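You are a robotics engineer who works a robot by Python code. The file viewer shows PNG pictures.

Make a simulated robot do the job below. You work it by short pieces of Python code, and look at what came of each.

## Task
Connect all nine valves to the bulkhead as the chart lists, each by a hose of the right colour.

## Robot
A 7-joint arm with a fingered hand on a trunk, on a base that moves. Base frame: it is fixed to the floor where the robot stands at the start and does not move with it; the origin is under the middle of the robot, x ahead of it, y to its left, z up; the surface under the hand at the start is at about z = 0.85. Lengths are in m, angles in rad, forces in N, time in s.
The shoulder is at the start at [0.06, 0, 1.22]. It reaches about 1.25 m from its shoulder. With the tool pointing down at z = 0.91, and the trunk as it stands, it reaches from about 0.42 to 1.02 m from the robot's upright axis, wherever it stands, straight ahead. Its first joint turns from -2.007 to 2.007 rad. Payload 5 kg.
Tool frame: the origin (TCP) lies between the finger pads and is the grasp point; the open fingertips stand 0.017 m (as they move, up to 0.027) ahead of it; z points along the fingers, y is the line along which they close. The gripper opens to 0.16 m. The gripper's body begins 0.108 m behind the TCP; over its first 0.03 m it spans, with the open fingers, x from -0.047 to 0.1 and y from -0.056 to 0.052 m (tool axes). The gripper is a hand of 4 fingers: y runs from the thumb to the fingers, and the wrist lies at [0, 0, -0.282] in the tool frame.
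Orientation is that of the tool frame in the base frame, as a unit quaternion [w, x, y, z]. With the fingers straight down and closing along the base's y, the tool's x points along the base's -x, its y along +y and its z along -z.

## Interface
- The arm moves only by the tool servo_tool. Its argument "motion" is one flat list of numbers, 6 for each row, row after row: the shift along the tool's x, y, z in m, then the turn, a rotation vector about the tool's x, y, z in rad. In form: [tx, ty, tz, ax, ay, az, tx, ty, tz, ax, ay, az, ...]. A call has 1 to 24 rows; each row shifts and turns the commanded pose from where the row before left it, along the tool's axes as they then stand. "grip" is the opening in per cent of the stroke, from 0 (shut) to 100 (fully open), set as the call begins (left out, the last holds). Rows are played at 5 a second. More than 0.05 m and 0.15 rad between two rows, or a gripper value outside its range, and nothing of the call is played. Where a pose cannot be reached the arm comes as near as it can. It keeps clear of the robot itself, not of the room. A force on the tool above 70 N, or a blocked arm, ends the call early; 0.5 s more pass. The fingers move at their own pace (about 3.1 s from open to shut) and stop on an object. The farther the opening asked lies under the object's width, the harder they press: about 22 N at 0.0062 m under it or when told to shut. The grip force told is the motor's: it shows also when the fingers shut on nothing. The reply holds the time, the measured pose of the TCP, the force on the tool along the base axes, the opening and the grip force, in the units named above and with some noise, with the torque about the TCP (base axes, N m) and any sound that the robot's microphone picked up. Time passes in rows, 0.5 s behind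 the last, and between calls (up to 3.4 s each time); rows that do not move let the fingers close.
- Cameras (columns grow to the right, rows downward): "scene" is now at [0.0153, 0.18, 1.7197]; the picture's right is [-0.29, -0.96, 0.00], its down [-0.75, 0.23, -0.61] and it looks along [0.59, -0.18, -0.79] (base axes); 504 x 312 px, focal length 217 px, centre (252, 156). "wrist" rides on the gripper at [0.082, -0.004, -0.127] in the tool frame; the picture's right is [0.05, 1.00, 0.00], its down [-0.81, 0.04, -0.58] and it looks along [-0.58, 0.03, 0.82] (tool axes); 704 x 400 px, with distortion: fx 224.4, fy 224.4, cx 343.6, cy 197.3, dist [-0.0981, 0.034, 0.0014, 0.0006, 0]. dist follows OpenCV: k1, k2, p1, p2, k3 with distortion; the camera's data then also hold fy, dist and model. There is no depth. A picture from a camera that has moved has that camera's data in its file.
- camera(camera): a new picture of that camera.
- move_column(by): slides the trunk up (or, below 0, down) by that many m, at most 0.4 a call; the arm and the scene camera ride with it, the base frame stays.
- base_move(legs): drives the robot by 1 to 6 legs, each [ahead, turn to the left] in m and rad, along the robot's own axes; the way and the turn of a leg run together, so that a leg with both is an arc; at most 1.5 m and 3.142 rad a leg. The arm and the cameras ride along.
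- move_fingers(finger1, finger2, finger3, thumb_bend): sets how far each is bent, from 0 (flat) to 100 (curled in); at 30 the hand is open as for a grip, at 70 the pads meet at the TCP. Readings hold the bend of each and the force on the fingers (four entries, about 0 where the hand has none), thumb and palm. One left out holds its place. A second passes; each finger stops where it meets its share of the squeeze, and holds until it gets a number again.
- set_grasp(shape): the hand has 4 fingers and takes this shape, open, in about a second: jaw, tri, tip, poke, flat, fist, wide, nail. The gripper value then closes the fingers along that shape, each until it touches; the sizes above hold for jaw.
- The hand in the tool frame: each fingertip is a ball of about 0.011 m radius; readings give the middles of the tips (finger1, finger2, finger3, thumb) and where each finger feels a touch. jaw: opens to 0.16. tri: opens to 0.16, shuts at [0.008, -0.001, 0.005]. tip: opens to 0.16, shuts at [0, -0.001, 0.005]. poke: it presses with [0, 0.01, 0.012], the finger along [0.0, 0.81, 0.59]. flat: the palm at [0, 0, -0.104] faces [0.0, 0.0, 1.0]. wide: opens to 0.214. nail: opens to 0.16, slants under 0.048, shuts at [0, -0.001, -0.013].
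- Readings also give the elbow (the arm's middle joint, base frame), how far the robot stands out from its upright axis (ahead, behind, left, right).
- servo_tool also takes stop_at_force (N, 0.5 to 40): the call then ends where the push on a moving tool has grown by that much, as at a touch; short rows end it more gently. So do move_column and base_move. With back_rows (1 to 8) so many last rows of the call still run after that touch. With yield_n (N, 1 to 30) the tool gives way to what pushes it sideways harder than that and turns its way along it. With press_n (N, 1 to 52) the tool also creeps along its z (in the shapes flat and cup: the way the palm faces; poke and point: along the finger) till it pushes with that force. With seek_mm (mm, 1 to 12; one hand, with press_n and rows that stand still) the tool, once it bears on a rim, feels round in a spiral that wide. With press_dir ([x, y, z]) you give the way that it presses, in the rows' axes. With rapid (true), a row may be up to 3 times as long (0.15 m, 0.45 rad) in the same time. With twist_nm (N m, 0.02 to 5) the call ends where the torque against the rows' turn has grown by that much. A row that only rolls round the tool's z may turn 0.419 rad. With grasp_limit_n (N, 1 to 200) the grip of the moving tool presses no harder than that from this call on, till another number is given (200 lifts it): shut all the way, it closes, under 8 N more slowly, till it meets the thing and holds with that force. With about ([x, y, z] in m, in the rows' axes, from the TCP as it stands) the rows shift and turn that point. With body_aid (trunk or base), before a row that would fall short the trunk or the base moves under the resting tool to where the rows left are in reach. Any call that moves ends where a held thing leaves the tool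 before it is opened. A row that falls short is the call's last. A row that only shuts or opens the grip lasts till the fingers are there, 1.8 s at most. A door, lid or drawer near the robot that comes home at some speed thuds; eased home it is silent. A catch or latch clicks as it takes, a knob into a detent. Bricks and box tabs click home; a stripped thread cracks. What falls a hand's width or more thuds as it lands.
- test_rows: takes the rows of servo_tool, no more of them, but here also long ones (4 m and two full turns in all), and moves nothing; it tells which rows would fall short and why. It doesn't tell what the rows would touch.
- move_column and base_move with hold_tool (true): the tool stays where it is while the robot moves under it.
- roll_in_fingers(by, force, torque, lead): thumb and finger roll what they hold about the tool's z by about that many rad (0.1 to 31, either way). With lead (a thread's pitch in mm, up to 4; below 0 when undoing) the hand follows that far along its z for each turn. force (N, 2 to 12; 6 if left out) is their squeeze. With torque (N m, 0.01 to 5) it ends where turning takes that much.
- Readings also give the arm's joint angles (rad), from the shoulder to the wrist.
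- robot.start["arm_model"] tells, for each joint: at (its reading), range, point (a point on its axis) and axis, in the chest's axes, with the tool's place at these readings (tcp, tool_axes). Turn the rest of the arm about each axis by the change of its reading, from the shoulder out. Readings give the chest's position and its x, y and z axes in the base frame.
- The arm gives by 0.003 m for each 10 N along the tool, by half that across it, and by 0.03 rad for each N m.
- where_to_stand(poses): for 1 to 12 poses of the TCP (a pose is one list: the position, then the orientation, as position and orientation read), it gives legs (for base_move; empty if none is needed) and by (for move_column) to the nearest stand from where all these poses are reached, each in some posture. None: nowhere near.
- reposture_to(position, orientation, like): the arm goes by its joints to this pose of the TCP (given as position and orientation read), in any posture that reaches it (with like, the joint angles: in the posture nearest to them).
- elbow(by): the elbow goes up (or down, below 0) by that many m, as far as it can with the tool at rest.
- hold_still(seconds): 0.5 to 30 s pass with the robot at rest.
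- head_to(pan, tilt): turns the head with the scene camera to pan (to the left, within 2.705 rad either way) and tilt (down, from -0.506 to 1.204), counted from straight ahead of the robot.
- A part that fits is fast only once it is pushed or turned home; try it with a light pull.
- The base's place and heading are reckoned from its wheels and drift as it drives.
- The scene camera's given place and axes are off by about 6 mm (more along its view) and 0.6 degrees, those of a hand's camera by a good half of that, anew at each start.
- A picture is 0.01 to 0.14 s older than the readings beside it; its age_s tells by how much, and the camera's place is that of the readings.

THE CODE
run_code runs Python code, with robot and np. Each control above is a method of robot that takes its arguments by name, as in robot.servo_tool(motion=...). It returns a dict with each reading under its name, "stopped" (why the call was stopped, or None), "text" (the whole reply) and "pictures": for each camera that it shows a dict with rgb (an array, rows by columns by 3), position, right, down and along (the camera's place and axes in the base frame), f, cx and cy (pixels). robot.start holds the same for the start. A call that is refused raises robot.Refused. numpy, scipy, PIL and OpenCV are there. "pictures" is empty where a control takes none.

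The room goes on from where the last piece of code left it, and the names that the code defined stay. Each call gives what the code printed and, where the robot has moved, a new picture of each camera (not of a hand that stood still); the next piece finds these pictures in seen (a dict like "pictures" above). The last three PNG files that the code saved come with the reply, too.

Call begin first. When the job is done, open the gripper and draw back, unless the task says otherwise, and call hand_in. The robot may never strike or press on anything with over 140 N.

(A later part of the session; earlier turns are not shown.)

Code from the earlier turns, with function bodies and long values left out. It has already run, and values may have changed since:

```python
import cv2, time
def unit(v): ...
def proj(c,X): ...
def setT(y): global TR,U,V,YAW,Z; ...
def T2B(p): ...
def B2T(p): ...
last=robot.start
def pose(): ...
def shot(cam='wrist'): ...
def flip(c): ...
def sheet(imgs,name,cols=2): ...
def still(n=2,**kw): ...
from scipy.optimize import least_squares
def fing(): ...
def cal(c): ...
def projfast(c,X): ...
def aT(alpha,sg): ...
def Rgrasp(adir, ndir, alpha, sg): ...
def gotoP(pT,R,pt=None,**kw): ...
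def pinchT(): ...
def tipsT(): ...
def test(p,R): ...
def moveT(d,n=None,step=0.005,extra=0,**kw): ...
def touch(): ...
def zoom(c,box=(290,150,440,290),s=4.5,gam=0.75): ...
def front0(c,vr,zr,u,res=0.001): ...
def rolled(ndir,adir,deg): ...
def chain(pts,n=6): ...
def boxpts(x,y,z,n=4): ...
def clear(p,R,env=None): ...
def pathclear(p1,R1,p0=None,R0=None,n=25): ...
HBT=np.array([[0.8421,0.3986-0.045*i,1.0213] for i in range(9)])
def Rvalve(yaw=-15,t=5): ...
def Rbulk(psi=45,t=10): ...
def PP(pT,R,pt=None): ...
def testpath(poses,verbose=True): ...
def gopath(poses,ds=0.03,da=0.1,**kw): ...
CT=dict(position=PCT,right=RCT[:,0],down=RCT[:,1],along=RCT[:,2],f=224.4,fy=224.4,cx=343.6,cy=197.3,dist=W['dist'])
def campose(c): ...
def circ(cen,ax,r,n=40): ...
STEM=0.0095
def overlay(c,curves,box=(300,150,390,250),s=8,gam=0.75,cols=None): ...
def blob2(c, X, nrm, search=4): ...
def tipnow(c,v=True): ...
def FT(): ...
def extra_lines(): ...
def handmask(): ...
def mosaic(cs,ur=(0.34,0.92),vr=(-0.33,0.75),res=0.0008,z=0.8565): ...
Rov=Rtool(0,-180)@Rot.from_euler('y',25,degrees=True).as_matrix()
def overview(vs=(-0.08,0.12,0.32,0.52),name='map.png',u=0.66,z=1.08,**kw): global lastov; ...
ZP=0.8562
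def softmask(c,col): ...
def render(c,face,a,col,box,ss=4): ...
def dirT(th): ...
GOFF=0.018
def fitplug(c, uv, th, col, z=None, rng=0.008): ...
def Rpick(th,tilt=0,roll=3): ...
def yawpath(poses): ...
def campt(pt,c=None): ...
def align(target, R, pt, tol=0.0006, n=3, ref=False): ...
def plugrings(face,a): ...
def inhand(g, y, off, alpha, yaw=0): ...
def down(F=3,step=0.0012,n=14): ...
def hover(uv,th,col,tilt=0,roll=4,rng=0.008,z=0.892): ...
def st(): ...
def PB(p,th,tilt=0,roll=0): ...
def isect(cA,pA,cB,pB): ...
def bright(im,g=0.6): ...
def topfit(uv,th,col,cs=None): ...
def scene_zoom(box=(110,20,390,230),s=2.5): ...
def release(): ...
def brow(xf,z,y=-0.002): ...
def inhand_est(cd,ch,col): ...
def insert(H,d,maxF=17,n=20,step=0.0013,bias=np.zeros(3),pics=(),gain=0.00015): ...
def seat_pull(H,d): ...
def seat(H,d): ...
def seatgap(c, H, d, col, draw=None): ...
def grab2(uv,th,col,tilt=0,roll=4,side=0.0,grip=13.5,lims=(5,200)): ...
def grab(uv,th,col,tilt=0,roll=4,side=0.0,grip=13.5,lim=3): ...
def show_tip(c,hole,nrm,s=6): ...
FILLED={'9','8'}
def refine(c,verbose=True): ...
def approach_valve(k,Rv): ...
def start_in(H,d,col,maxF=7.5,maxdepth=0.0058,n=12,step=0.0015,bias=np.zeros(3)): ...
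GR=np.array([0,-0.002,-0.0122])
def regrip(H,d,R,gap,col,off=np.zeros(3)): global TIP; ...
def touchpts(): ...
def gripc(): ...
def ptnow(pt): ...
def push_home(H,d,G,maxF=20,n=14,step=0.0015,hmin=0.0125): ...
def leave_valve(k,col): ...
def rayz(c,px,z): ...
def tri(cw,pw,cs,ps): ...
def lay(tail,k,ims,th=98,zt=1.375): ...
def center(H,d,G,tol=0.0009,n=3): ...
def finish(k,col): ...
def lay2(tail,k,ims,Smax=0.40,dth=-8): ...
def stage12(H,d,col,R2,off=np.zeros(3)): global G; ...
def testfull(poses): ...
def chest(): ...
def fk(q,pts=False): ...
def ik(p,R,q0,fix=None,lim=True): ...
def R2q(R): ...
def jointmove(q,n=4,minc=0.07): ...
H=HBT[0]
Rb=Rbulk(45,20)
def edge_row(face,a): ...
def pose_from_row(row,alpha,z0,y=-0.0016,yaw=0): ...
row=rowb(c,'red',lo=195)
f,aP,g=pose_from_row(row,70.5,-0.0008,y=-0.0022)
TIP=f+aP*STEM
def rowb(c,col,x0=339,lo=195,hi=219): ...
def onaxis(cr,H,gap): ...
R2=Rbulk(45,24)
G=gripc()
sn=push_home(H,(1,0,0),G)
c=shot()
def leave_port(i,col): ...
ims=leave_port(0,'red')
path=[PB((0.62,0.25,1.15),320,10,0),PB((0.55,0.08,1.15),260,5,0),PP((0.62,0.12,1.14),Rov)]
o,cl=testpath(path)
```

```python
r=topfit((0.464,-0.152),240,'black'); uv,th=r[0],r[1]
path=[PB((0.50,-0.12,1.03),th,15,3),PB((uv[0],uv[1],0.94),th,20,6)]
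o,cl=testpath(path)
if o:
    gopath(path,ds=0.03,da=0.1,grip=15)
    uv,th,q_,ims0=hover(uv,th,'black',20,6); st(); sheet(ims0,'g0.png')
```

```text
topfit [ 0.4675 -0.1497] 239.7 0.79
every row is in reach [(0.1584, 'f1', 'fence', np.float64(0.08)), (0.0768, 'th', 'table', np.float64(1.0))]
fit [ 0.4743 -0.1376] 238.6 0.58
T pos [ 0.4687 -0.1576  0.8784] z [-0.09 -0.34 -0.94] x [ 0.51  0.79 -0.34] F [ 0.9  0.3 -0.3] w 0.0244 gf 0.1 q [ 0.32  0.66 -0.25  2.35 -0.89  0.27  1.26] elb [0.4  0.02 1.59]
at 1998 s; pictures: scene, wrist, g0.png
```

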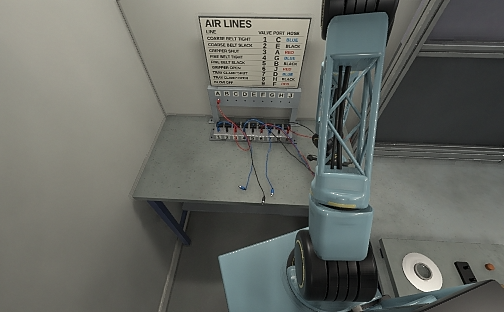

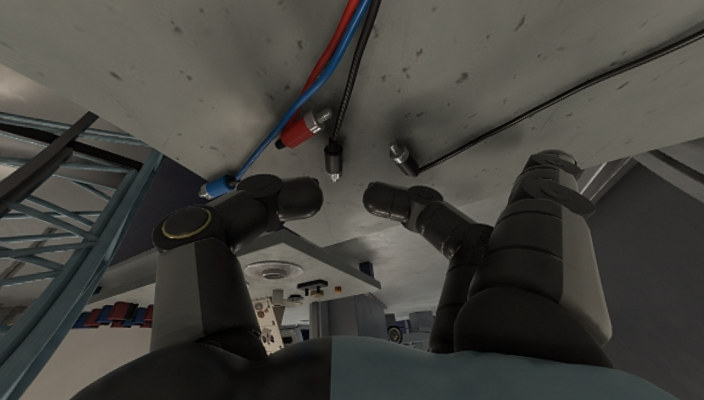

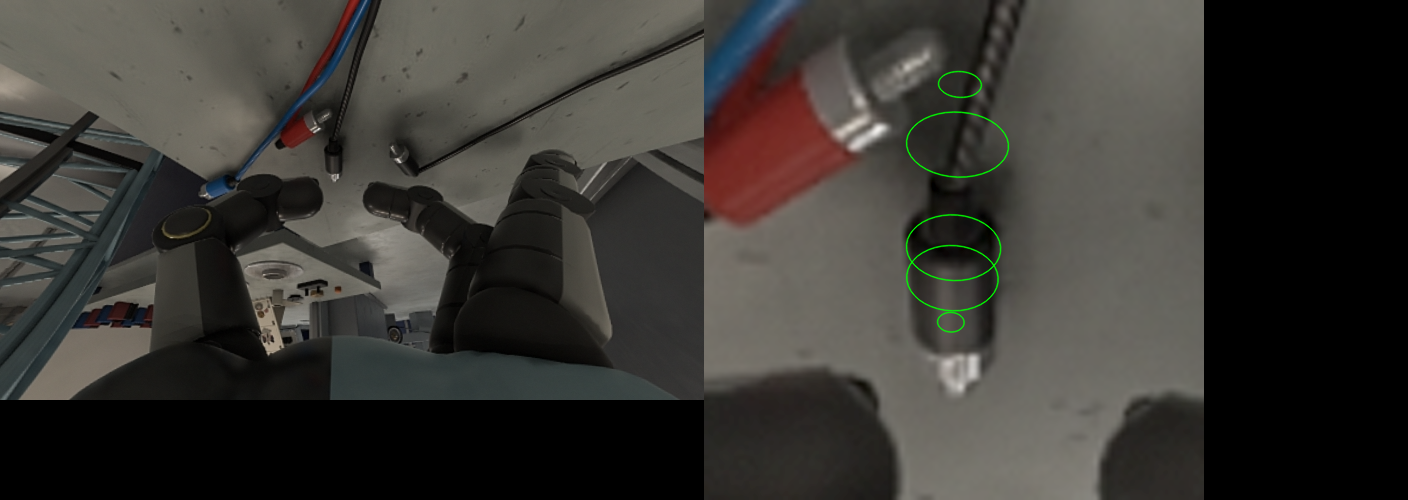

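```python
def edgefit(c,pe,pb,uv,th):
    cc=cal(c)
    def geo(x):
        a=dirT(x[2]); return T2B(np.array([x[0],x[1],ZP])+a*GOFF),T2B(a)
    def f(x):
        fa,a=geo(x); r=projfast(cc,circ(fa-a*0.006,a,0.0066)); m=r[:-1].mean(0)
        b=projfast(cc,fa-a*0.033)
        return [m[0]-pe[0],r[:,1].max()-pe[1],(b[0]-pb[0]),0.3*(b[1]-pb[1])]
    s=least_squares(f,[uv[0],uv[1],th],x_scale=[0.001,0.001,3]); print('edgefit',s.x.round(4),s.fun.round(2))
    return s.x[:2],s.x[2]
def showfit(c,uv,th,box=(305,120,365,200),s=7):
    a=dirT(th); fa=T2B(np.array([uv[0],uv[1],ZP])+a*GOFF)
    return [overlay(c,[],box,s),overlay(c,[projfast(cal(c),r) for r in plugrings(fa,T2B(a))],box,s)]
c=shot(); uv,th=edgefit(c,(334,172),(334,139),(0.4675,-0.1497),240)
sheet(showfit(c,uv,th),'g.png')
```

```text
edgefit [  0.4674  -0.1498 240.3276] [ 0.01  0.19 -0.   -0.48]
at 1998 s; pictures: g.png
```

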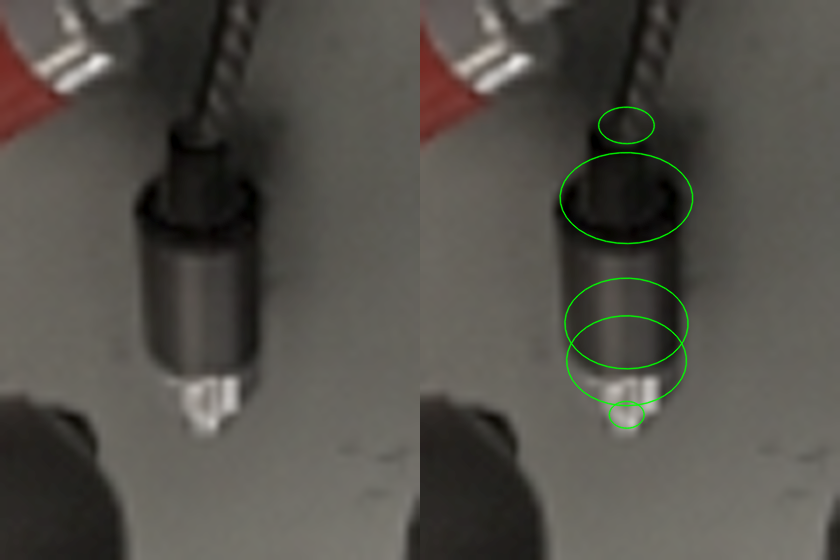

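```python
uv,th=edgefit(c,(333.3,173.3),(332.7,139.5),uv,th)
ok,ims=grab(uv,th,'black',tilt=20,roll=6,side=0.0,grip=12.5)
print(ok); fing(); sheet(ims,'g.png',cols=4)
```

```text
edgefit [  0.4661  -0.1506 241.0121] [ 0.    0.07 -0.   -0.17]
down [ 0.4651 -0.1509  0.8641] [ 0.1 -0.2  2.8] 207.6
shut [0.0, 1.9, 0.0, 0.0, 3.2, 0.1] [-0.1 -0.2  3.3] 207.0
    touch: [-, [0.0024, 0.0041, -0.008], -, [0.0022, -0.0094, -0.0062]]
held [0.0, 8.5, 0.0, 0.0, 8.5, 0.1] 205.1
    touch: [-, [0.0, 0.0042, -0.0021], -, [0.0, -0.0093, -0.0012]]
True
fingers w 0.1287 bend [2.0, 74.0, 6.0, 59.0] tips [[0.0299, 0.124, -0.0139], [0.0001, 0.0109, -0.0107], [-0.0295, 0.1207, -0.011], [-0.0009, -0.0164, -0.0123]] ff [0.0, 8.5, 0.0, 0.0, 8.5, 0.1] gf 8.7
at 2014 s; pictures: scene, wrist, g.png
```

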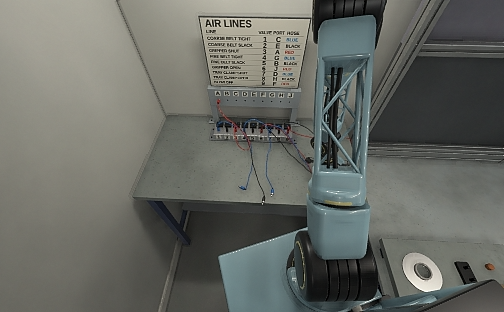

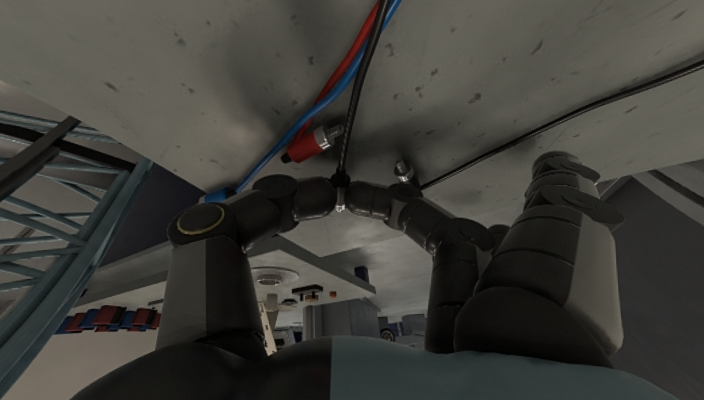

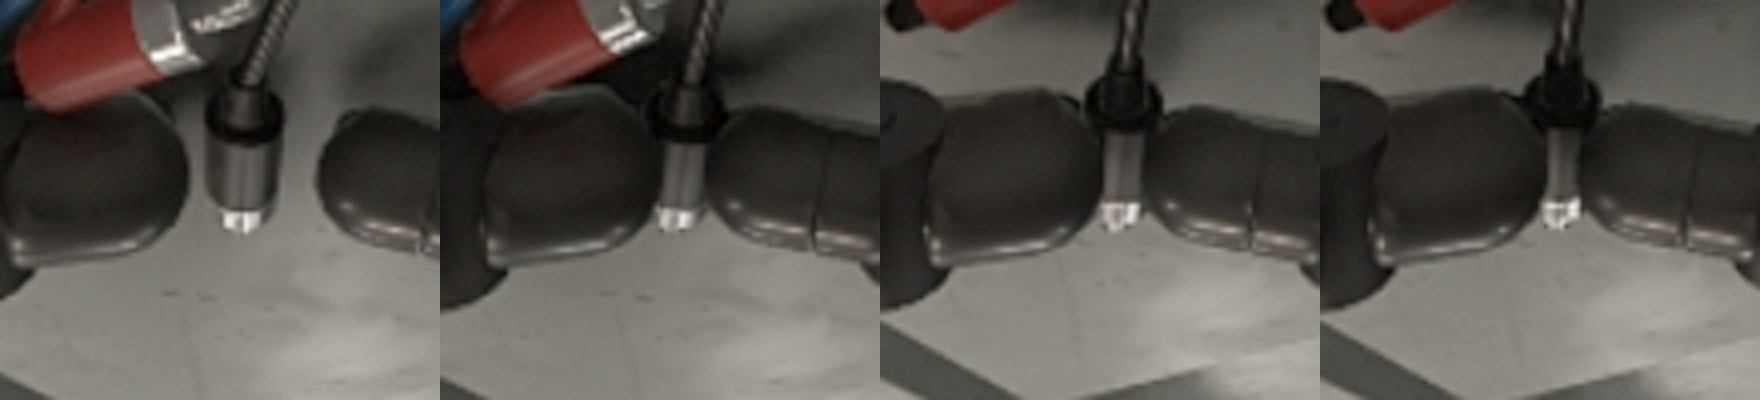

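```python
def carry(i,mid,col,psi=45,t=20):
    global H,Rb,c,row
    H=HBT[i]; Rb=Rbulk(psi,t)
    path=mid+[PP(H+[-0.12,-0.03,0.05],Rb,GR),PP(H-[0.07,0,0],Rb,GR)]
    o,cl=testpath(path)
    if not(o and cl[0]>0.005): return None
    gopath(path[:1],ds=0.012); gopath(path[1:],ds=0.018,da=0.07); st(); print(extra_lines(),last['finger forces']); touch()
    c=shot(); row=rowb(c,col); print('row',row)
    return c
def showhand(c,row,als=(67,71,75),z0=-0.0015,y=-0.0022):
    ims=[overlay(c,[],(315,160,365,220),8,gam=0.6)]
    for al in als:
        f,a,g=pose_from_row(row,al,z0,y=y)
        ims.append(overlay(c,[proj(CT,r) for r in plugrings(f,a)],(315,160,365,220),8,gam=0.6))
    return ims
c=carry(1,[PB((0.485,-0.12,0.94),th,20,3),PB((0.55,-0.02,1.06),265,20,0),PB((0.62,0.16,1.14),320,20,0)],'black')
if c is not None: sheet(showhand(c,row),'g.png',cols=4)
```

```text
every row is in reach [(0.0172, 'th', 'table', np.float64(0.0)), (0.0779, 'th', 'table', np.float64(0.0)), (0.1201, 'f3', 'plate', np.float64(0.67)), (0.1017, 'f3', 'chart', np.float64(1.0)), (0.0451, 'f3', 'plate', np.float64(1.0))]
gopath err [ 0.0021  0.0009 -0.0036] 0.005399464116019129
T pos [0.7783 0.364  1.011 ] z [ 0.34  0.66 -0.67] x [-0.94  0.24 -0.24] F [ 0.5  0.2 -0.6] w 0.1305 gf 8.4 q [ 0.79  1.    0.96  1.86 -0.7   0.08 -0.72] elb [ 0.46 -0.13  1.47]
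[] [0.0, 8.4, 0.0, 0.1, 8.6, 0.0]
    touch: [-, [-0.0005, 0.0041, -0.0022], -, [0.0017, -0.0092, -0.001]]
row 203.91766207922973
at 2026 s; pictures: scene, wrist, g.png
```

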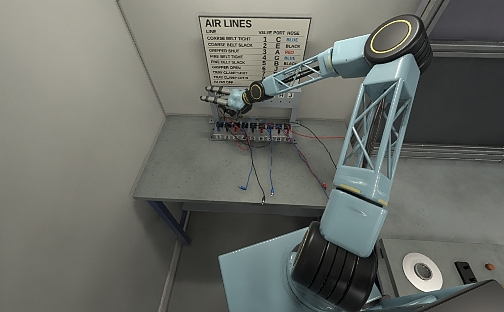

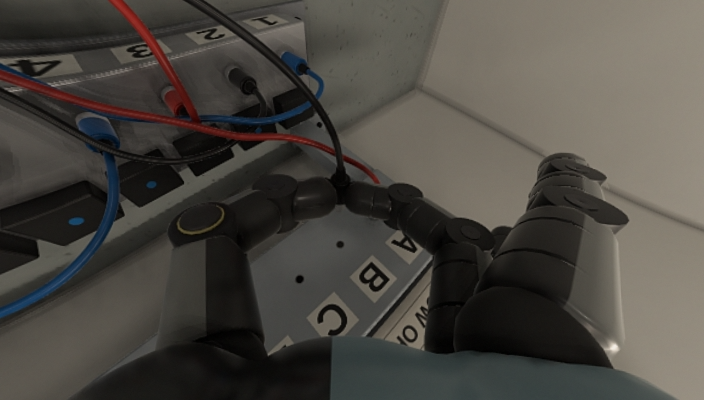

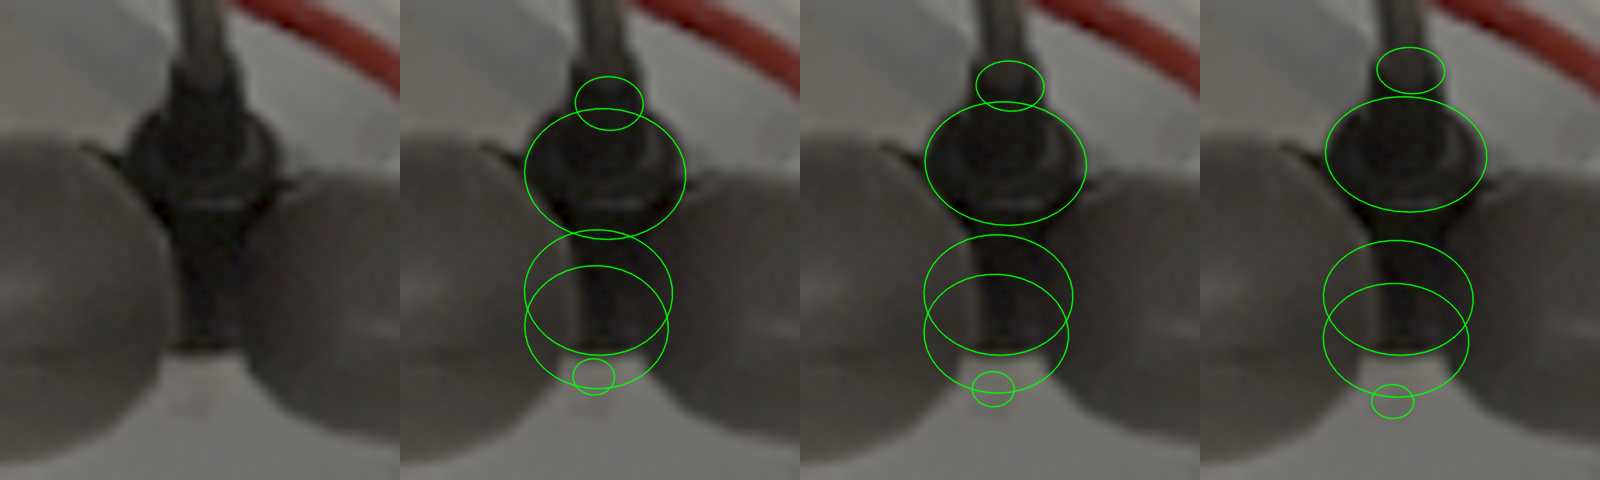

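```python
def line_up(col,alpha,z0=-0.0015,y=-0.0022,yaw=0):
    global TIP,aP
    f,aP,g=pose_from_row(row,alpha,z0,y=y,yaw=yaw); TIP=f+aP*STEM; print(TIP)
    print(clear(*PP(H+[0.006,0,0],Rb,TIP))[:3])
    gopath([PP(H-[0.015,0,0],Rb,TIP)],ds=0.008); print(FT())
    c,e=align(H-[0.004,0,0],Rb,TIP,tol=0.0006,n=3,ref=True); print(e,FT(),'row',round(rowb(c,col),1)); print(tipnow(c)-H)
    return c
c=line_up('black',72); ims=show_tip(c,H,U)
if np.linalg.norm(FT())<2:
    c,depth,slip=start_in(H,(1,0,0),'black',maxF=4.5,step=0.0013)
    print(depth,slip,last['finger forces'],'gap',seatgap(c,H,(1,0,0),'black')); ims+=show_tip(c,H,U)[1:]
sheet(ims,'g.png',cols=3)
```

```text
[-0.024  -0.0022  0.0063]
[(0.0045, 'f3', 'chart'), (0.0081, 'palm', 'plate'), (0.0107, 'th', 'plate')]
[ 0.5 -0.1 -1. ]
[ 0.0001  0.0007 -0.0004] [-0.5 -0.2  0. ] row 203.9
refine C res 0.05 d [ 0.0002 -0.0016 -0.0002] [-0.0006  0.0006 -0.0018]
[-0.0041 -0.0007  0.0004]
0 [-2.6 -0.2  0.2] [ 0.1 -0.2 -0. ] 0.0 []
1 [-0.8  0.  -0.3] [ 0.3 -0.1  0. ] -0.0 []
2 [-0.3 -0.1 -0.3] [ 0.1  0.1 -0.2] -0.0 []
3 [ 1.2 -0.1 -0.2] [0.2 0.2 0.1] 0.0 []
4 [1.5 0.9 0.3] [-0.3 -0.1 -0.2] -0.0 []
5 [3.  0.8 0.7] [-1.2 -0.1 -1. ] 0.0 []
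6 [4.9 1.3 0.7] [-2.   0.8 -0.9] -1.2 []
7 [4.3 0.2 0.1] [-4.4 -0.3 -0.8] -1.2 []
8 [5.6 0.7 0.6] [-5.2 -0.3 -1.3] -1.2 []
0.00560802701041363 -1.2275077583493328 [0.0, 9.5, 0.0, 0.0, 10.3, 0.0] gap 0.006780369129113889
at 2036 s; pictures: scene, wrist, g.png
```

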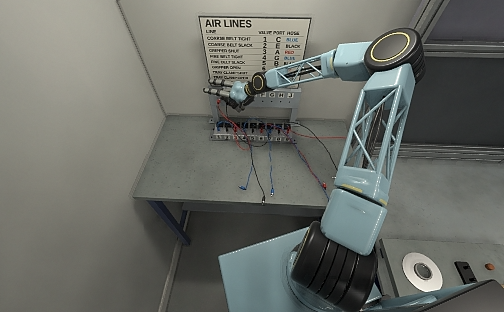

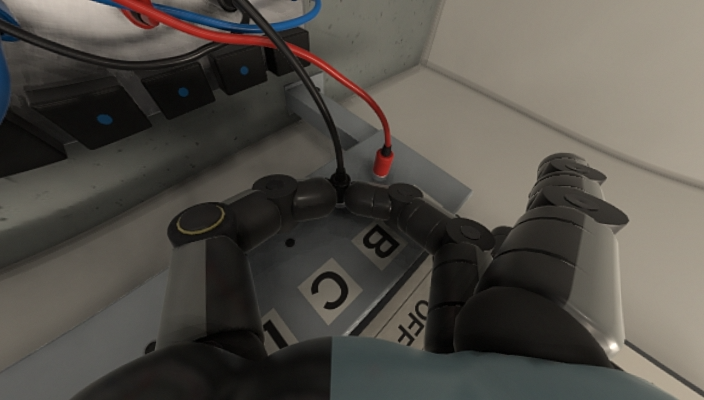

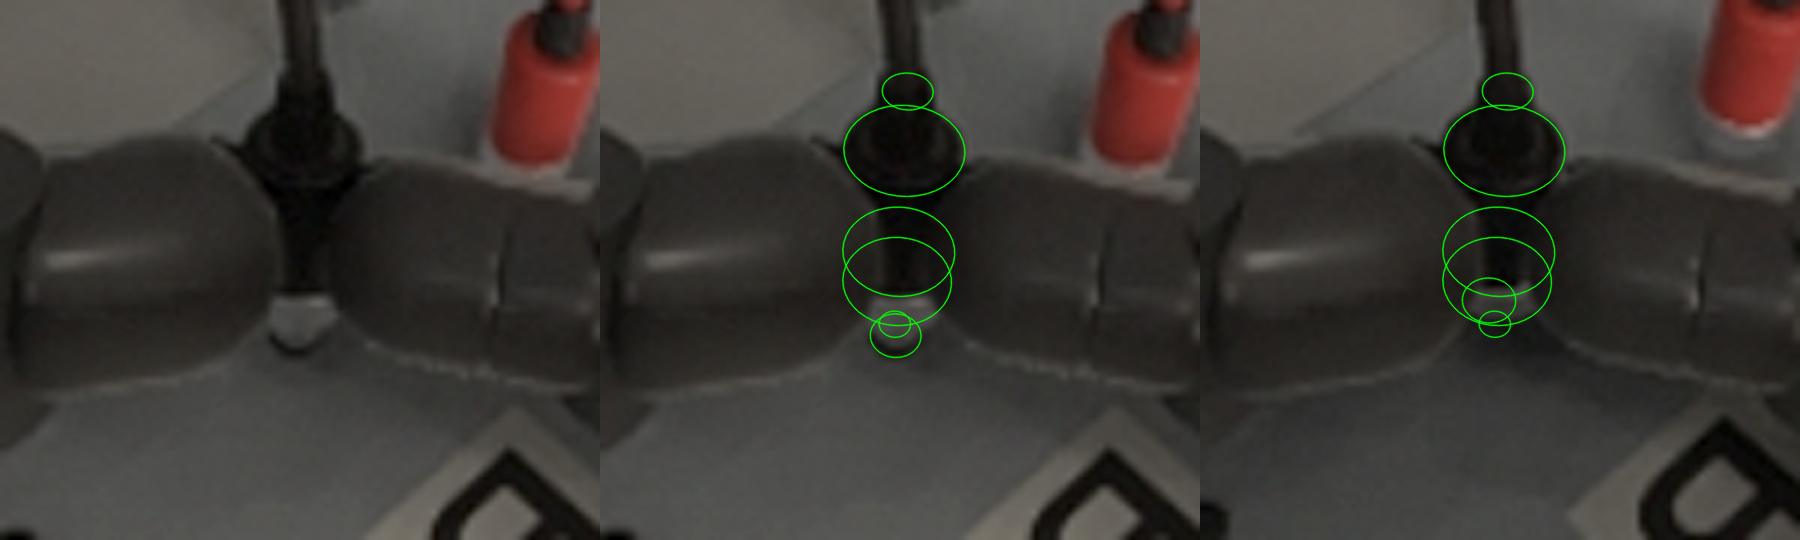

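```python
def port_finish(i,col,R2=None):
    global G
    H=HBT[i]; d=(1,0,0)
    still(6,grip=14); print('open',FT(),extra_lines()); c=shot(); g=seatgap(c,H,d,col); print('gap',g)
    ims=[overlay(c,[],(290,145,390,245),4)]
    if not 0.001<g<0.009: return False,ims
    ims+=[cv2.resize(x,None,fx=0.8,fy=0.8) for x in regrip(H,d,R2 if R2 is not None else Rbulk(45,25),max(g,0.0055),col,off=np.array([0,-0.0003,-0.0015]))]
    G=gripc(); print('G',G,'over axis',((ptnow(G)-H)*1000).round(1))
    if last['finger forces'][1]<12: return False,ims
    center(H,d,G)
    sn=push_home(H,d,G); print('snap',sn); touch()
    ims+=[overlay(shot(),[],(290,145,390,245),4)]
    if sn:
        ims+=[cv2.resize(x,None,fx=0.8,fy=0.8) for x in leave_port(i,col)[:2]]; FILLED.add('ABCDEFGHJ'[i])
    return sn,ims
c,depth,slip=start_in(H,(1,0,0),'black',maxF=6,step=0.001,n=2,maxdepth=0.007)
print('gap',seatgap(c,H,(1,0,0),'black'))
sn,ims=port_finish(1,'black'); sheet(ims,'g.png',cols=3)
```

```text
0 [8.9 0.2 2. ] [-3.   0.3 -0.3] -3.6 []
gap 0.005208680420944271
open [-0.6 -0.1  0. ] []
gap 0.006403319994311728
at [ 0.0009 -0.0001  0.0021] [0.  0.5 0.2] []
[0.0, 19.0, 0.0, 0.0, 17.9, 0.1] [1.5 1.6 1.2]
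    touch: [-, [-0.0011, 0.0064, -0.0123], -, [0.0011, -0.0069, -0.0138]]
TIP [-0.0264  0.0013 -0.0024]
G [ 0.     -0.0002 -0.013 ] over axis [-25.3  -0.   -2.2]
center [-25.3  -0.   -2.2] [-1.6  0.6 -1.3]
0 [-24.1  -0.   -0.3] [-5.3  0.4 -2.1] [0.0, 18.7, 0.0, 19.8, 0.0] []
1 [-23.4  -0.1  -0.5] [-7.8 -0.3 -1.8] [0.0, 19.2, 0.1, 19.7, 0.0] []
2 [-23.    0.4  -0.3] [-9.6  0.2 -1.7] [0.0, 19.2, 0.1, 20.3, 0.0] []
3 [-22.9   0.3  -0.5] [-12.3   1.   -1.7] [0.0, 19.8, 0.0, 20.2, 0.0] []
4 [-23.1  -0.1   0.3] [-14.1   1.7  -2.6] [0.0, 19.9, 0.0, 20.1, 0.0] []
5 [-20.9   0.5  -0.4] [-18.7   1.3  -2.2] [0.0, 20.7, 0.0, 21.0, 0.0] []
6 [-20.4   0.4  -0. ] [-20.1   1.7  -2.8] [0.0, 20.6, 0.1, 21.2, 0.1] []
snap False
    touch: [-, [-0.0003, 0.006, -0.013], -, [0.0005, -0.0072, -0.0146]]
at 2050 s; pictures: scene, wrist, g.png
```

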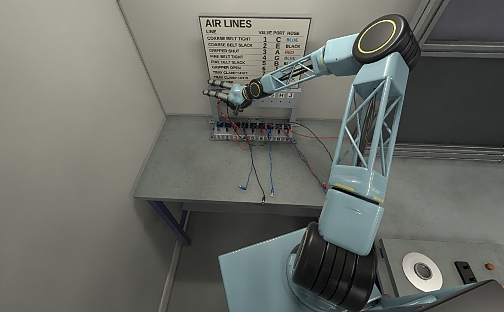

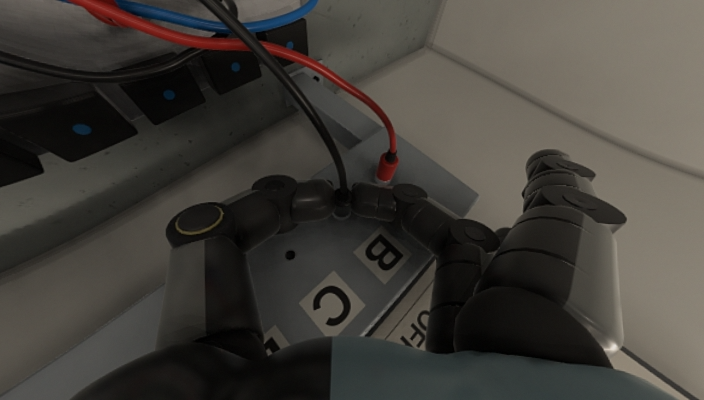

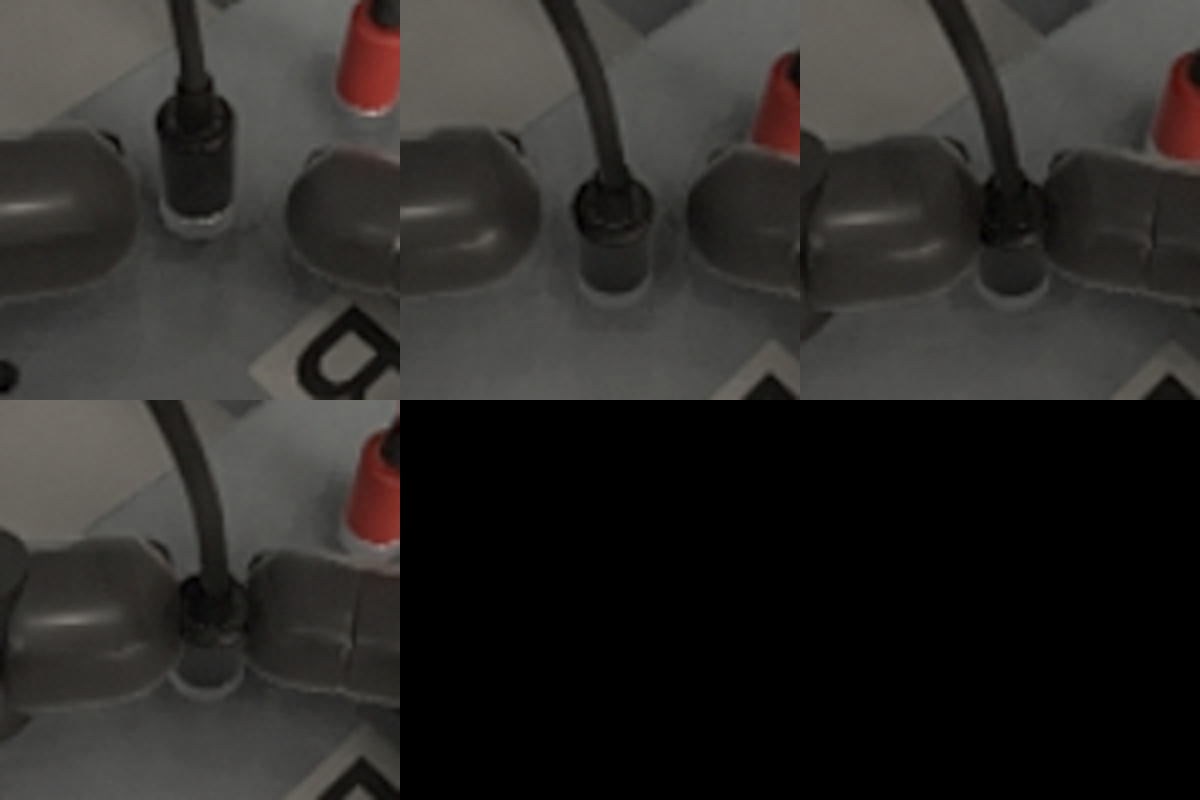

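```python
c=shot(); cr=refine(c); g=seatgap(c,H,(1,0,0),'black'); print(g,last['moment'],FT())
bx=(315,170,365,235)
sheet([overlay(c,[],bx,9,gam=0.5)]+[overlay(c,onaxis(cr,H,x),bx,9,gam=0.5) for x in (0.0,0.002,0.004)],'g.png',cols=4)
print(clear(*campose(cr))[:4]); fing()
```

```text
refine C res 0.08 d [-0.0002 -0.0015 -0.0017] [-0.      0.002  -0.0018]
0.0009956041960497118 [-0.06, -0.18, -0.15] [-20.1   1.7  -2.8]
[(0.0029, 'f3', 'chart'), (0.0082, 'th', 'plate'), (0.0099, 'f2', 'plate'), (0.0142, 'palm', 'plate')]
fingers w 0.125 bend [6.0, 74.0, 3.0, 87.0] tips [[0.03, 0.1211, -0.0116], [0.0005, 0.013, -0.0136], [-0.0303, 0.1237, -0.0141], [-0.0003, -0.0163, -0.015]] ff [0.0, 20.6, 0.1, 0.0, 21.2, 0.1] gf 20.1
at 2050 s; pictures: g.png
```

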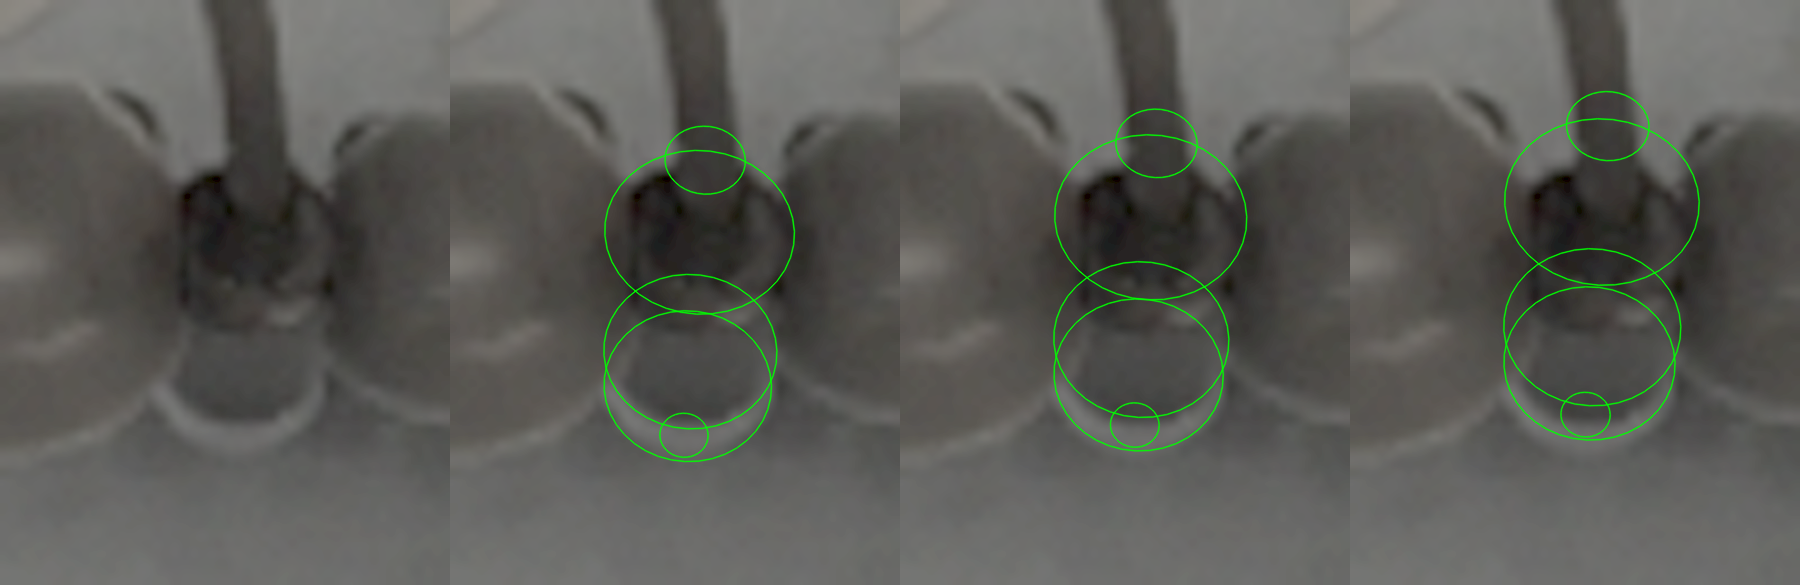

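```python
nn=np.array([0,0.707,-0.707])
moveT(np.array([-0.002,0,0])+nn*0.0025,n=2,extra=2); print(((ptnow(G)-H)*1000).round(1),FT(),extra_lines())
def push_ff(H,d,G,maxF=20,n=10,step=0.0013,gain=0.0003,snapped=False):
    d=np.array(d,float)
    for i in range(n):
        F=FT(); Fl=F-d*(F@d)
        moveT(d*step+np.clip(Fl*gain*(np.linalg.norm(Fl)>1.0),-0.0009,0.0009),n=1,extra=2)
        ex=extra_lines(); t=ptnow(G)-H
        print(i,(t*1000).round(1),FT(),[last['finger forces'][k] for k in (0,1,2,4,5)],ex)
        if any('snap' in l for l in ex): snapped=True
        f=-(FT()@d)
        if (snapped and f>12.5) or f>maxF or -(t@d)<0.0125 or last.get('stopped'): break
    return snapped
sn=push_ff(H,(1,0,0),G,snapped=any('snap' in l for l in extra_lines())); print(sn)
c=shot(); cr=refine(c)
sheet([overlay(c,[],bx,9,gam=0.5)]+[overlay(c,onaxis(cr,H,x),bx,9,gam=0.5) for x in (0.0,0.002)],'g.png',cols=3)
```

```text
[-16.8   1.1  -1.4] [-10.    0.9  -0.5] ['heard: snap']
0 [-16.7   1.2  -1.3] [-10.6   1.   -1.2] [0.0, 20.6, 0.0, 20.6, 0.0] []
1 [-17.5   1.8  -1.3] [-13.3   0.7  -1.1] [0.0, 20.7, 0.0, 20.8, 0.1] []
True
refine C res 0.07 d [-0.0002 -0.0013 -0.0011] [-0.      0.0016 -0.0016]
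at 2052 s; pictures: scene, wrist, g.png
```

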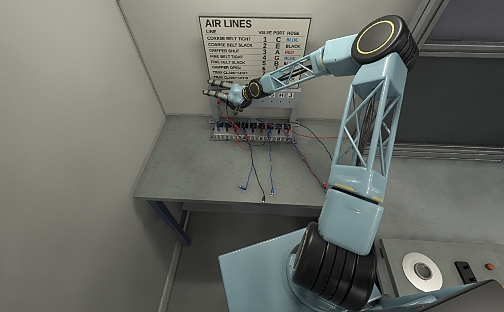

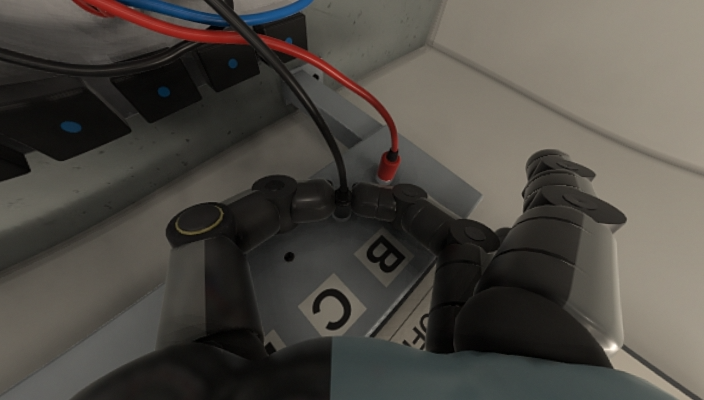

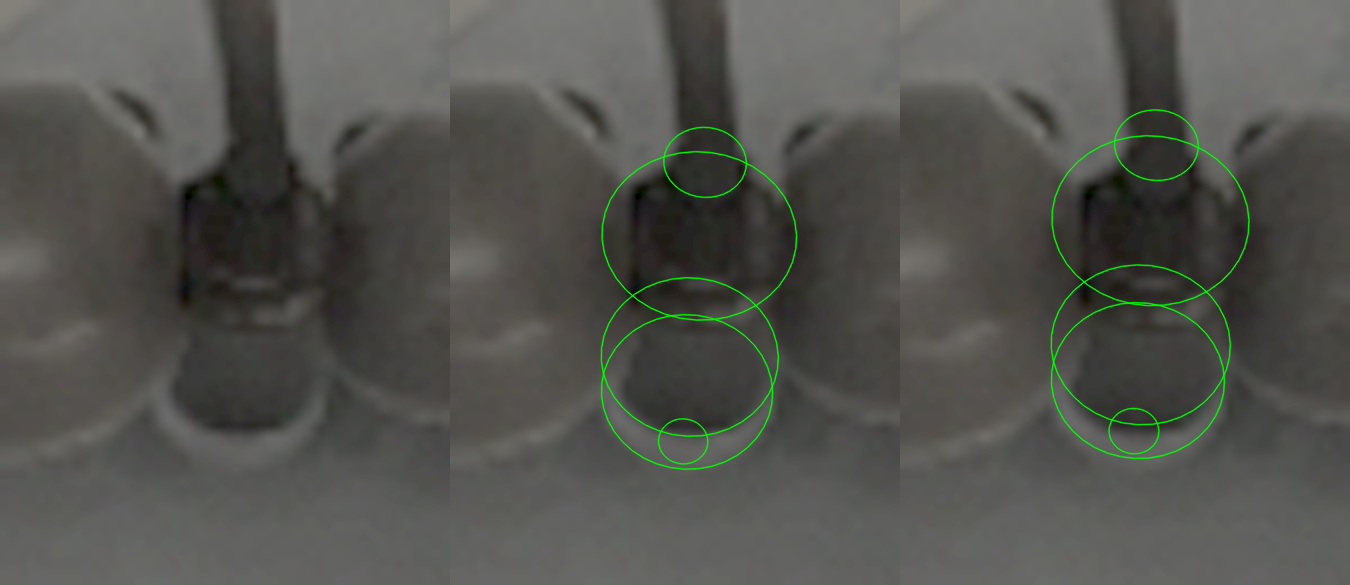

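```python
ims=leave_port(1,'black'); FILLED.add('B')
sheet(ims[:2]+[ims[2]],'g.png',cols=2)
def remap(vs=(0.25,-0.08)):
    path=[PB((0.62,0.22,1.16),320,10,0),PB((0.55,0.12,1.16),260,5,0),PP((0.62,0.2,1.15),Rov)]
    o,cl=testpath(path)
    if o:
        gopath(path,ds=0.04,da=0.13); overview(vs=vs,u=0.62,z=1.15); st()
remap()
```

```text
open [-3.8 -0.2  0.1] []
gap 0.0021905164748155376 [-0.1 -0.1  0.3] []
[-0.7  0.1  0.6] []
every row is in reach [(0.0658, 'f3', 'chart', np.float64(0.0)), (0.1265, 'f3', 'chart', np.float64(0.08)), (0.1597, 'f1', 'chart', np.float64(0.29))]
T pos [ 0.6232 -0.0819  1.1486] z [ 0.43  0.   -0.9 ] x [0.9  0.01 0.43] F [ 0.3  0.1 -0.2] w 0.1595 gf 0.0 q [0.82 0.14 0.25 2.25 0.19 0.33 1.18] elb [ 0.16 -0.02  1.71]
at 2070 s; pictures: scene, wrist, g.png, map.png
```

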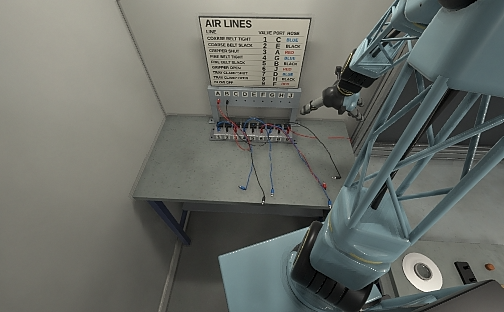

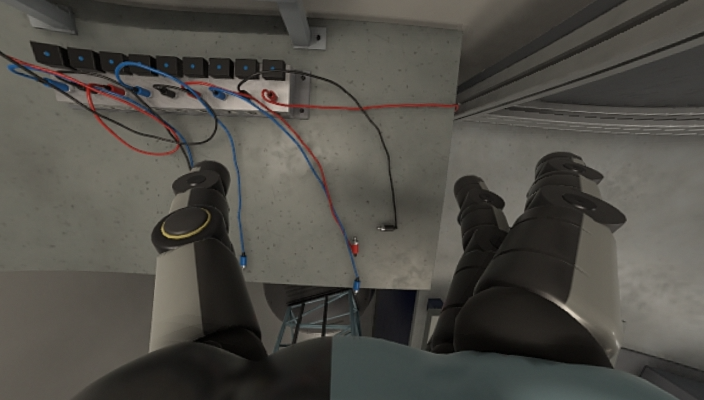

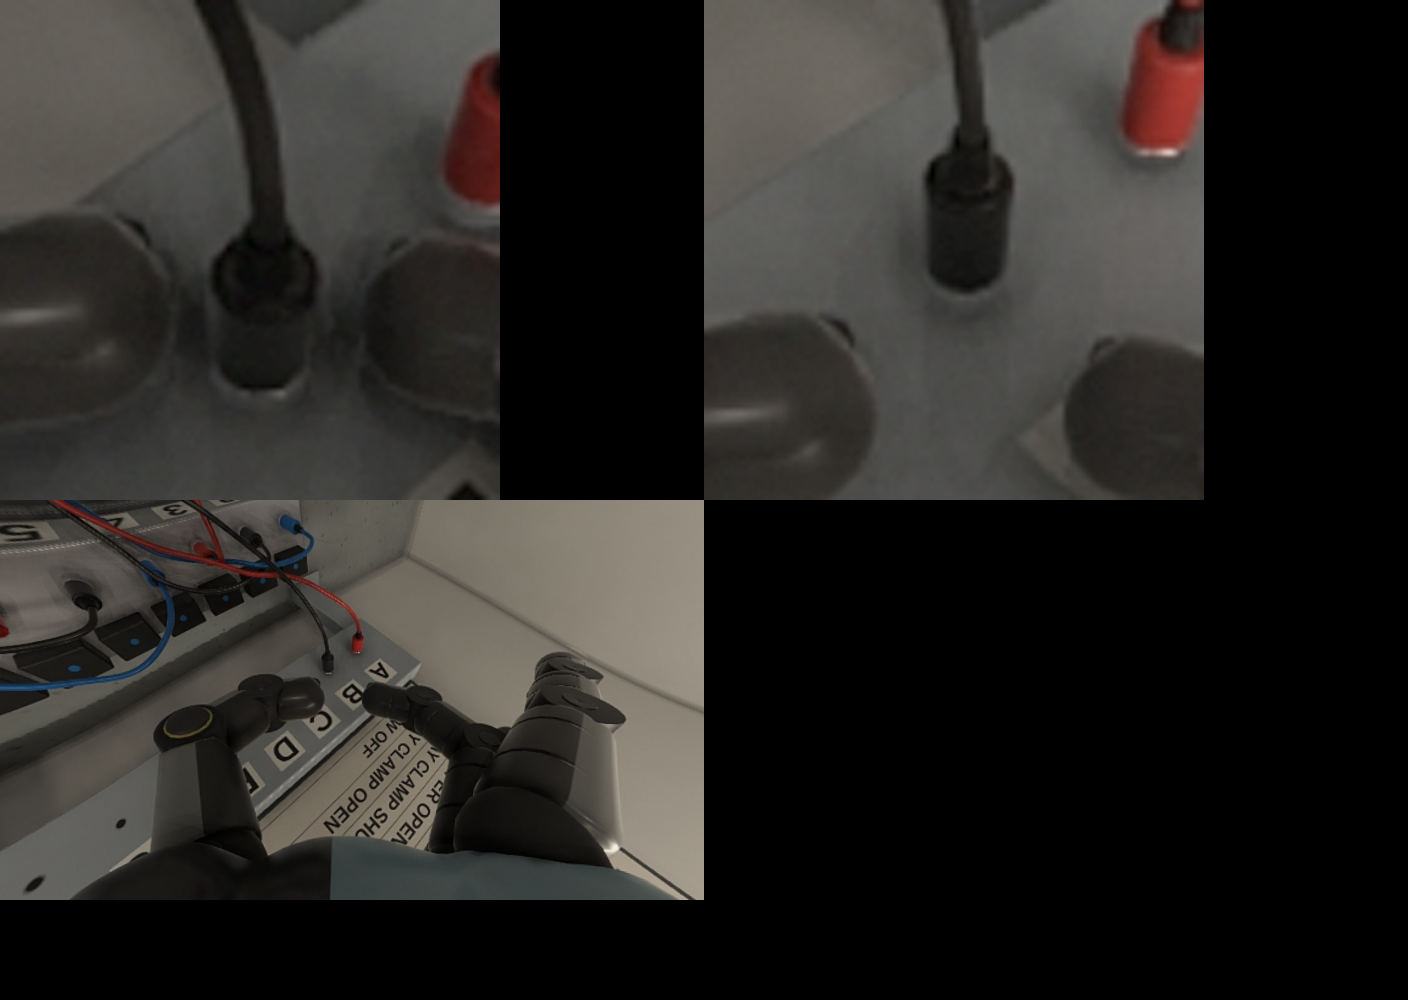

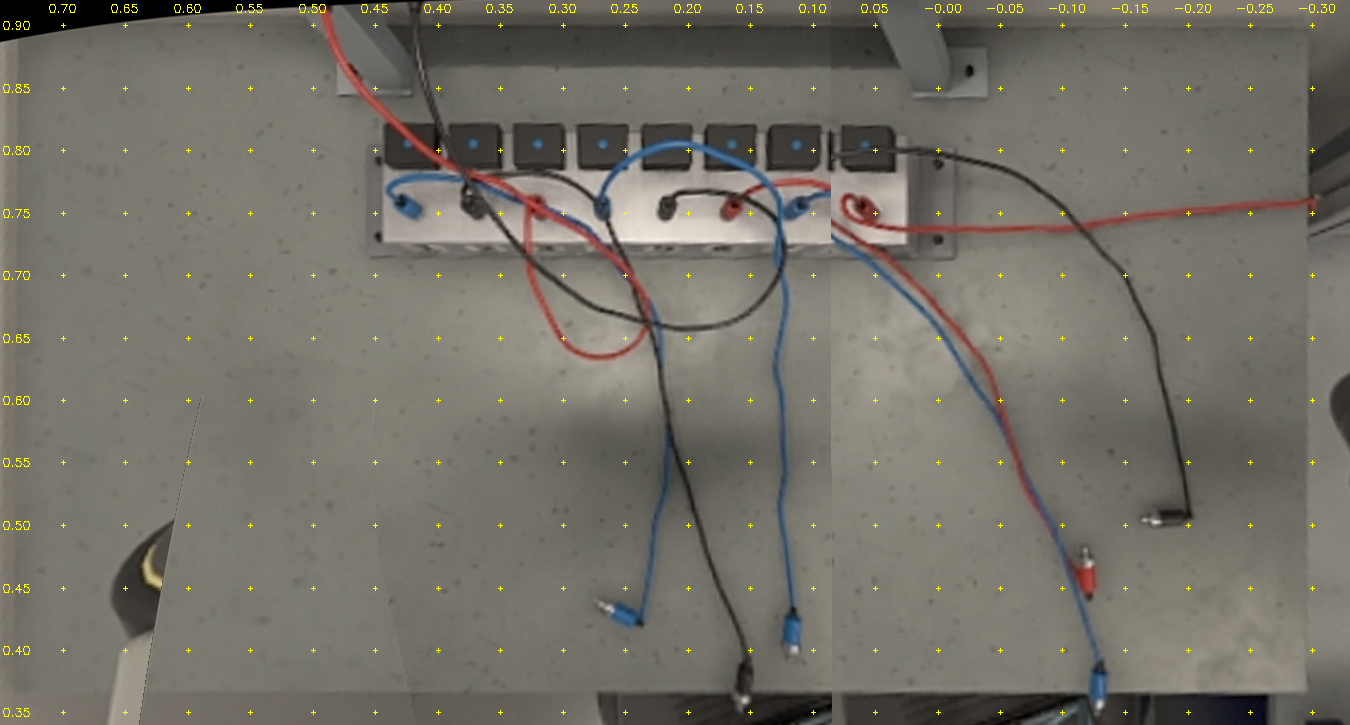

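```python
r=topfit((0.431,0.252),62,'blue'); uv,th=r[0],r[1]
path=[PB((0.55,0.05,1.15),260,5,0),PB((0.52,0.18,1.10),340,10,0),PB((uv[0]+0.02,uv[1],1.0),th,15,4),PB((uv[0],uv[1],0.94),th,20,6)]
o,cl=testpath(path)
if o:
    gopath(path,ds=0.03,da=0.12,grip=15)
    uv,th,q_,ims0=hover(uv,th,'blue',20,6); st(); sheet(ims0,'g0.png')
    if q_>0.85:
        ok,ims=grab(uv,th,'blue',tilt=20,roll=6,side=0.0,grip=13)
        print(ok); fing(); sheet(ims,'g.png',cols=4)
```

```text
topfit [0.4271 0.2488] 67.0 0.62
every row is in reach [(0.1601, 'f1', 'plate', np.float64(0.79)), (0.1644, 'f1', 'plate', np.float64(0.0)), (0.1376, 'th', 'table', np.float64(1.0)), (0.0768, 'th', 'table', np.float64(1.0))]
fit [0.429  0.2486] 65.0 0.62
T pos [0.4266 0.2572 0.881 ] z [ 0.05  0.35 -0.94] x [-0.4  -0.85 -0.34] F [-0.1  0.3 -0.7] w 0.0233 gf 0.1 q [ 0.18  0.63  0.2   2.49 -1.   -0.25 -1.39] elb [0.38 0.09 1.6 ]
at 2081 s; pictures: scene, wrist, g0.png
```

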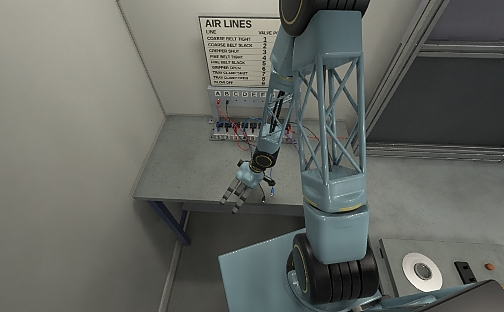

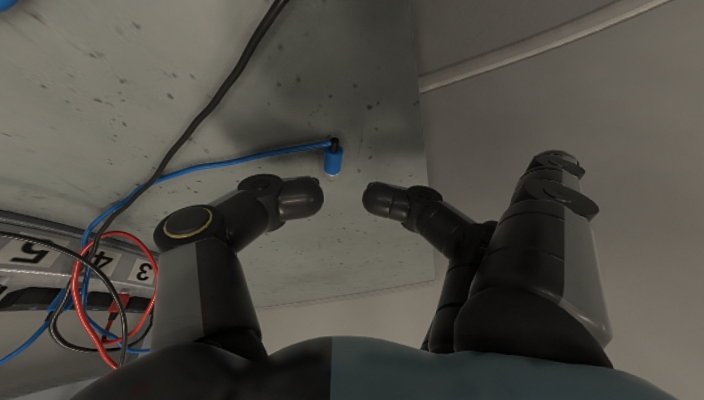

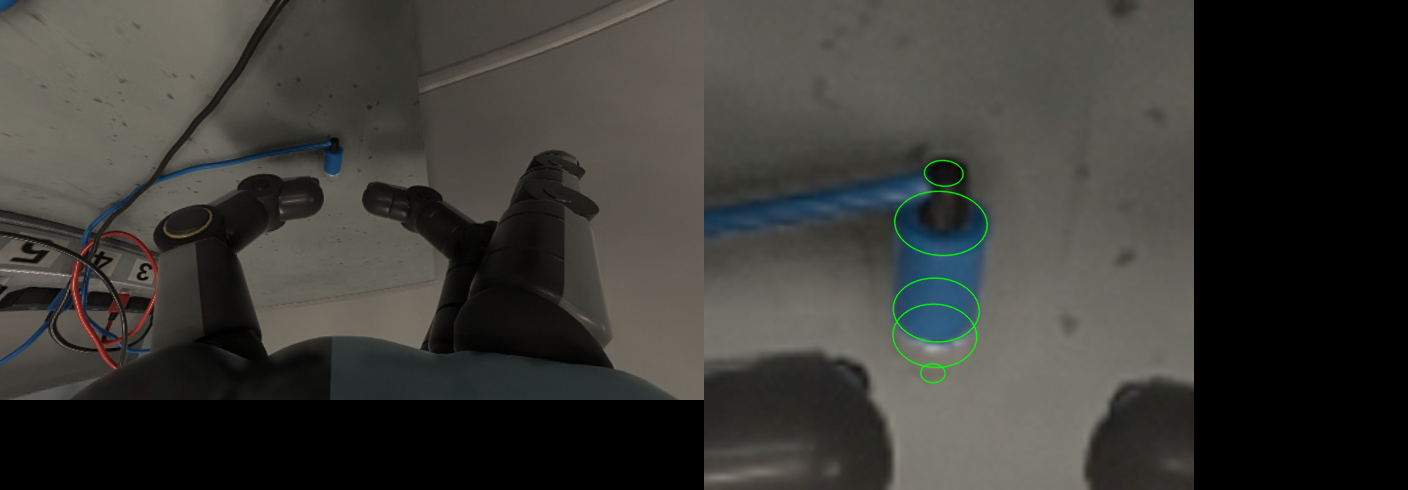

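```python
ok,ims=grab(uv,th,'blue',tilt=20,roll=6,side=0.0,grip=13)
print(ok); fing(); sheet(ims,'g.png',cols=4)
if ok:
    c=carry(2,[PB((0.45,0.25,0.94),th,20,3),PB((0.55,0.25,1.06),40,20,0),PB((0.64,0.25,1.10),15,20,0)],'blue')
    if c is not None: sheet(showhand(c,row),'g2.png',cols=4)
```

```text
down [0.4286 0.2472 0.8639] [ 0.1 -0.5  2.5] 206.5
shut [0.0, 2.8, 0.1, 0.0, 1.5, 0.0] [0.5 0.2 2.7] 206.1
    touch: [-, [0.0029, 0.0064, -0.0074], -, [-0.0078, -0.0086, -0.0016]]
held [0.1, 8.4, 0.0, 0.1, 8.3, 0.0] 202.6
    touch: [-, [0.0003, 0.0041, -0.0016], -, [-0.0001, -0.0082, -0.0018]]
True
fingers w 0.1265 bend [5.0, 74.0, 6.0, 59.0] tips [[0.0307, 0.1207, -0.012], [-0.0003, 0.0113, -0.0103], [-0.0303, 0.1211, -0.0117], [0.0002, -0.0169, -0.0131]] ff [0.1, 8.4, 0.0, 0.1, 8.3, 0.0] gf 8.1
every row is in reach [(0.0162, 'th', 'table', np.float64(0.0)), (0.0779, 'th', 'table', np.float64(0.0)), (0.1804, 'th', 'plate', np.float64(1.0)), (0.1017, 'f3', 'chart', np.float64(1.0)), (0.0451, 'f3', 'plate', np.float64(1.0))]
T pos [0.7775 0.317  1.0129] z [ 0.34  0.67 -0.66] x [-0.94  0.24 -0.24] F [ 0.7 -1.7 -0.6] w 0.1278 gf 8.3 q [ 0.9   1.03  1.01  1.88 -0.57  0.11 -0.92] elb [ 0.45 -0.17  1.46]
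[] [0.0, 8.3, 0.0, 0.0, 8.3, 0.0]
    touch: [-, [-0.0001, 0.0038, -0.0019], -, [0.0001, -0.0086, -0.0011]]
row 202.54300525358573
at 2104 s; pictures: scene, wrist, g.png, g2.png
```

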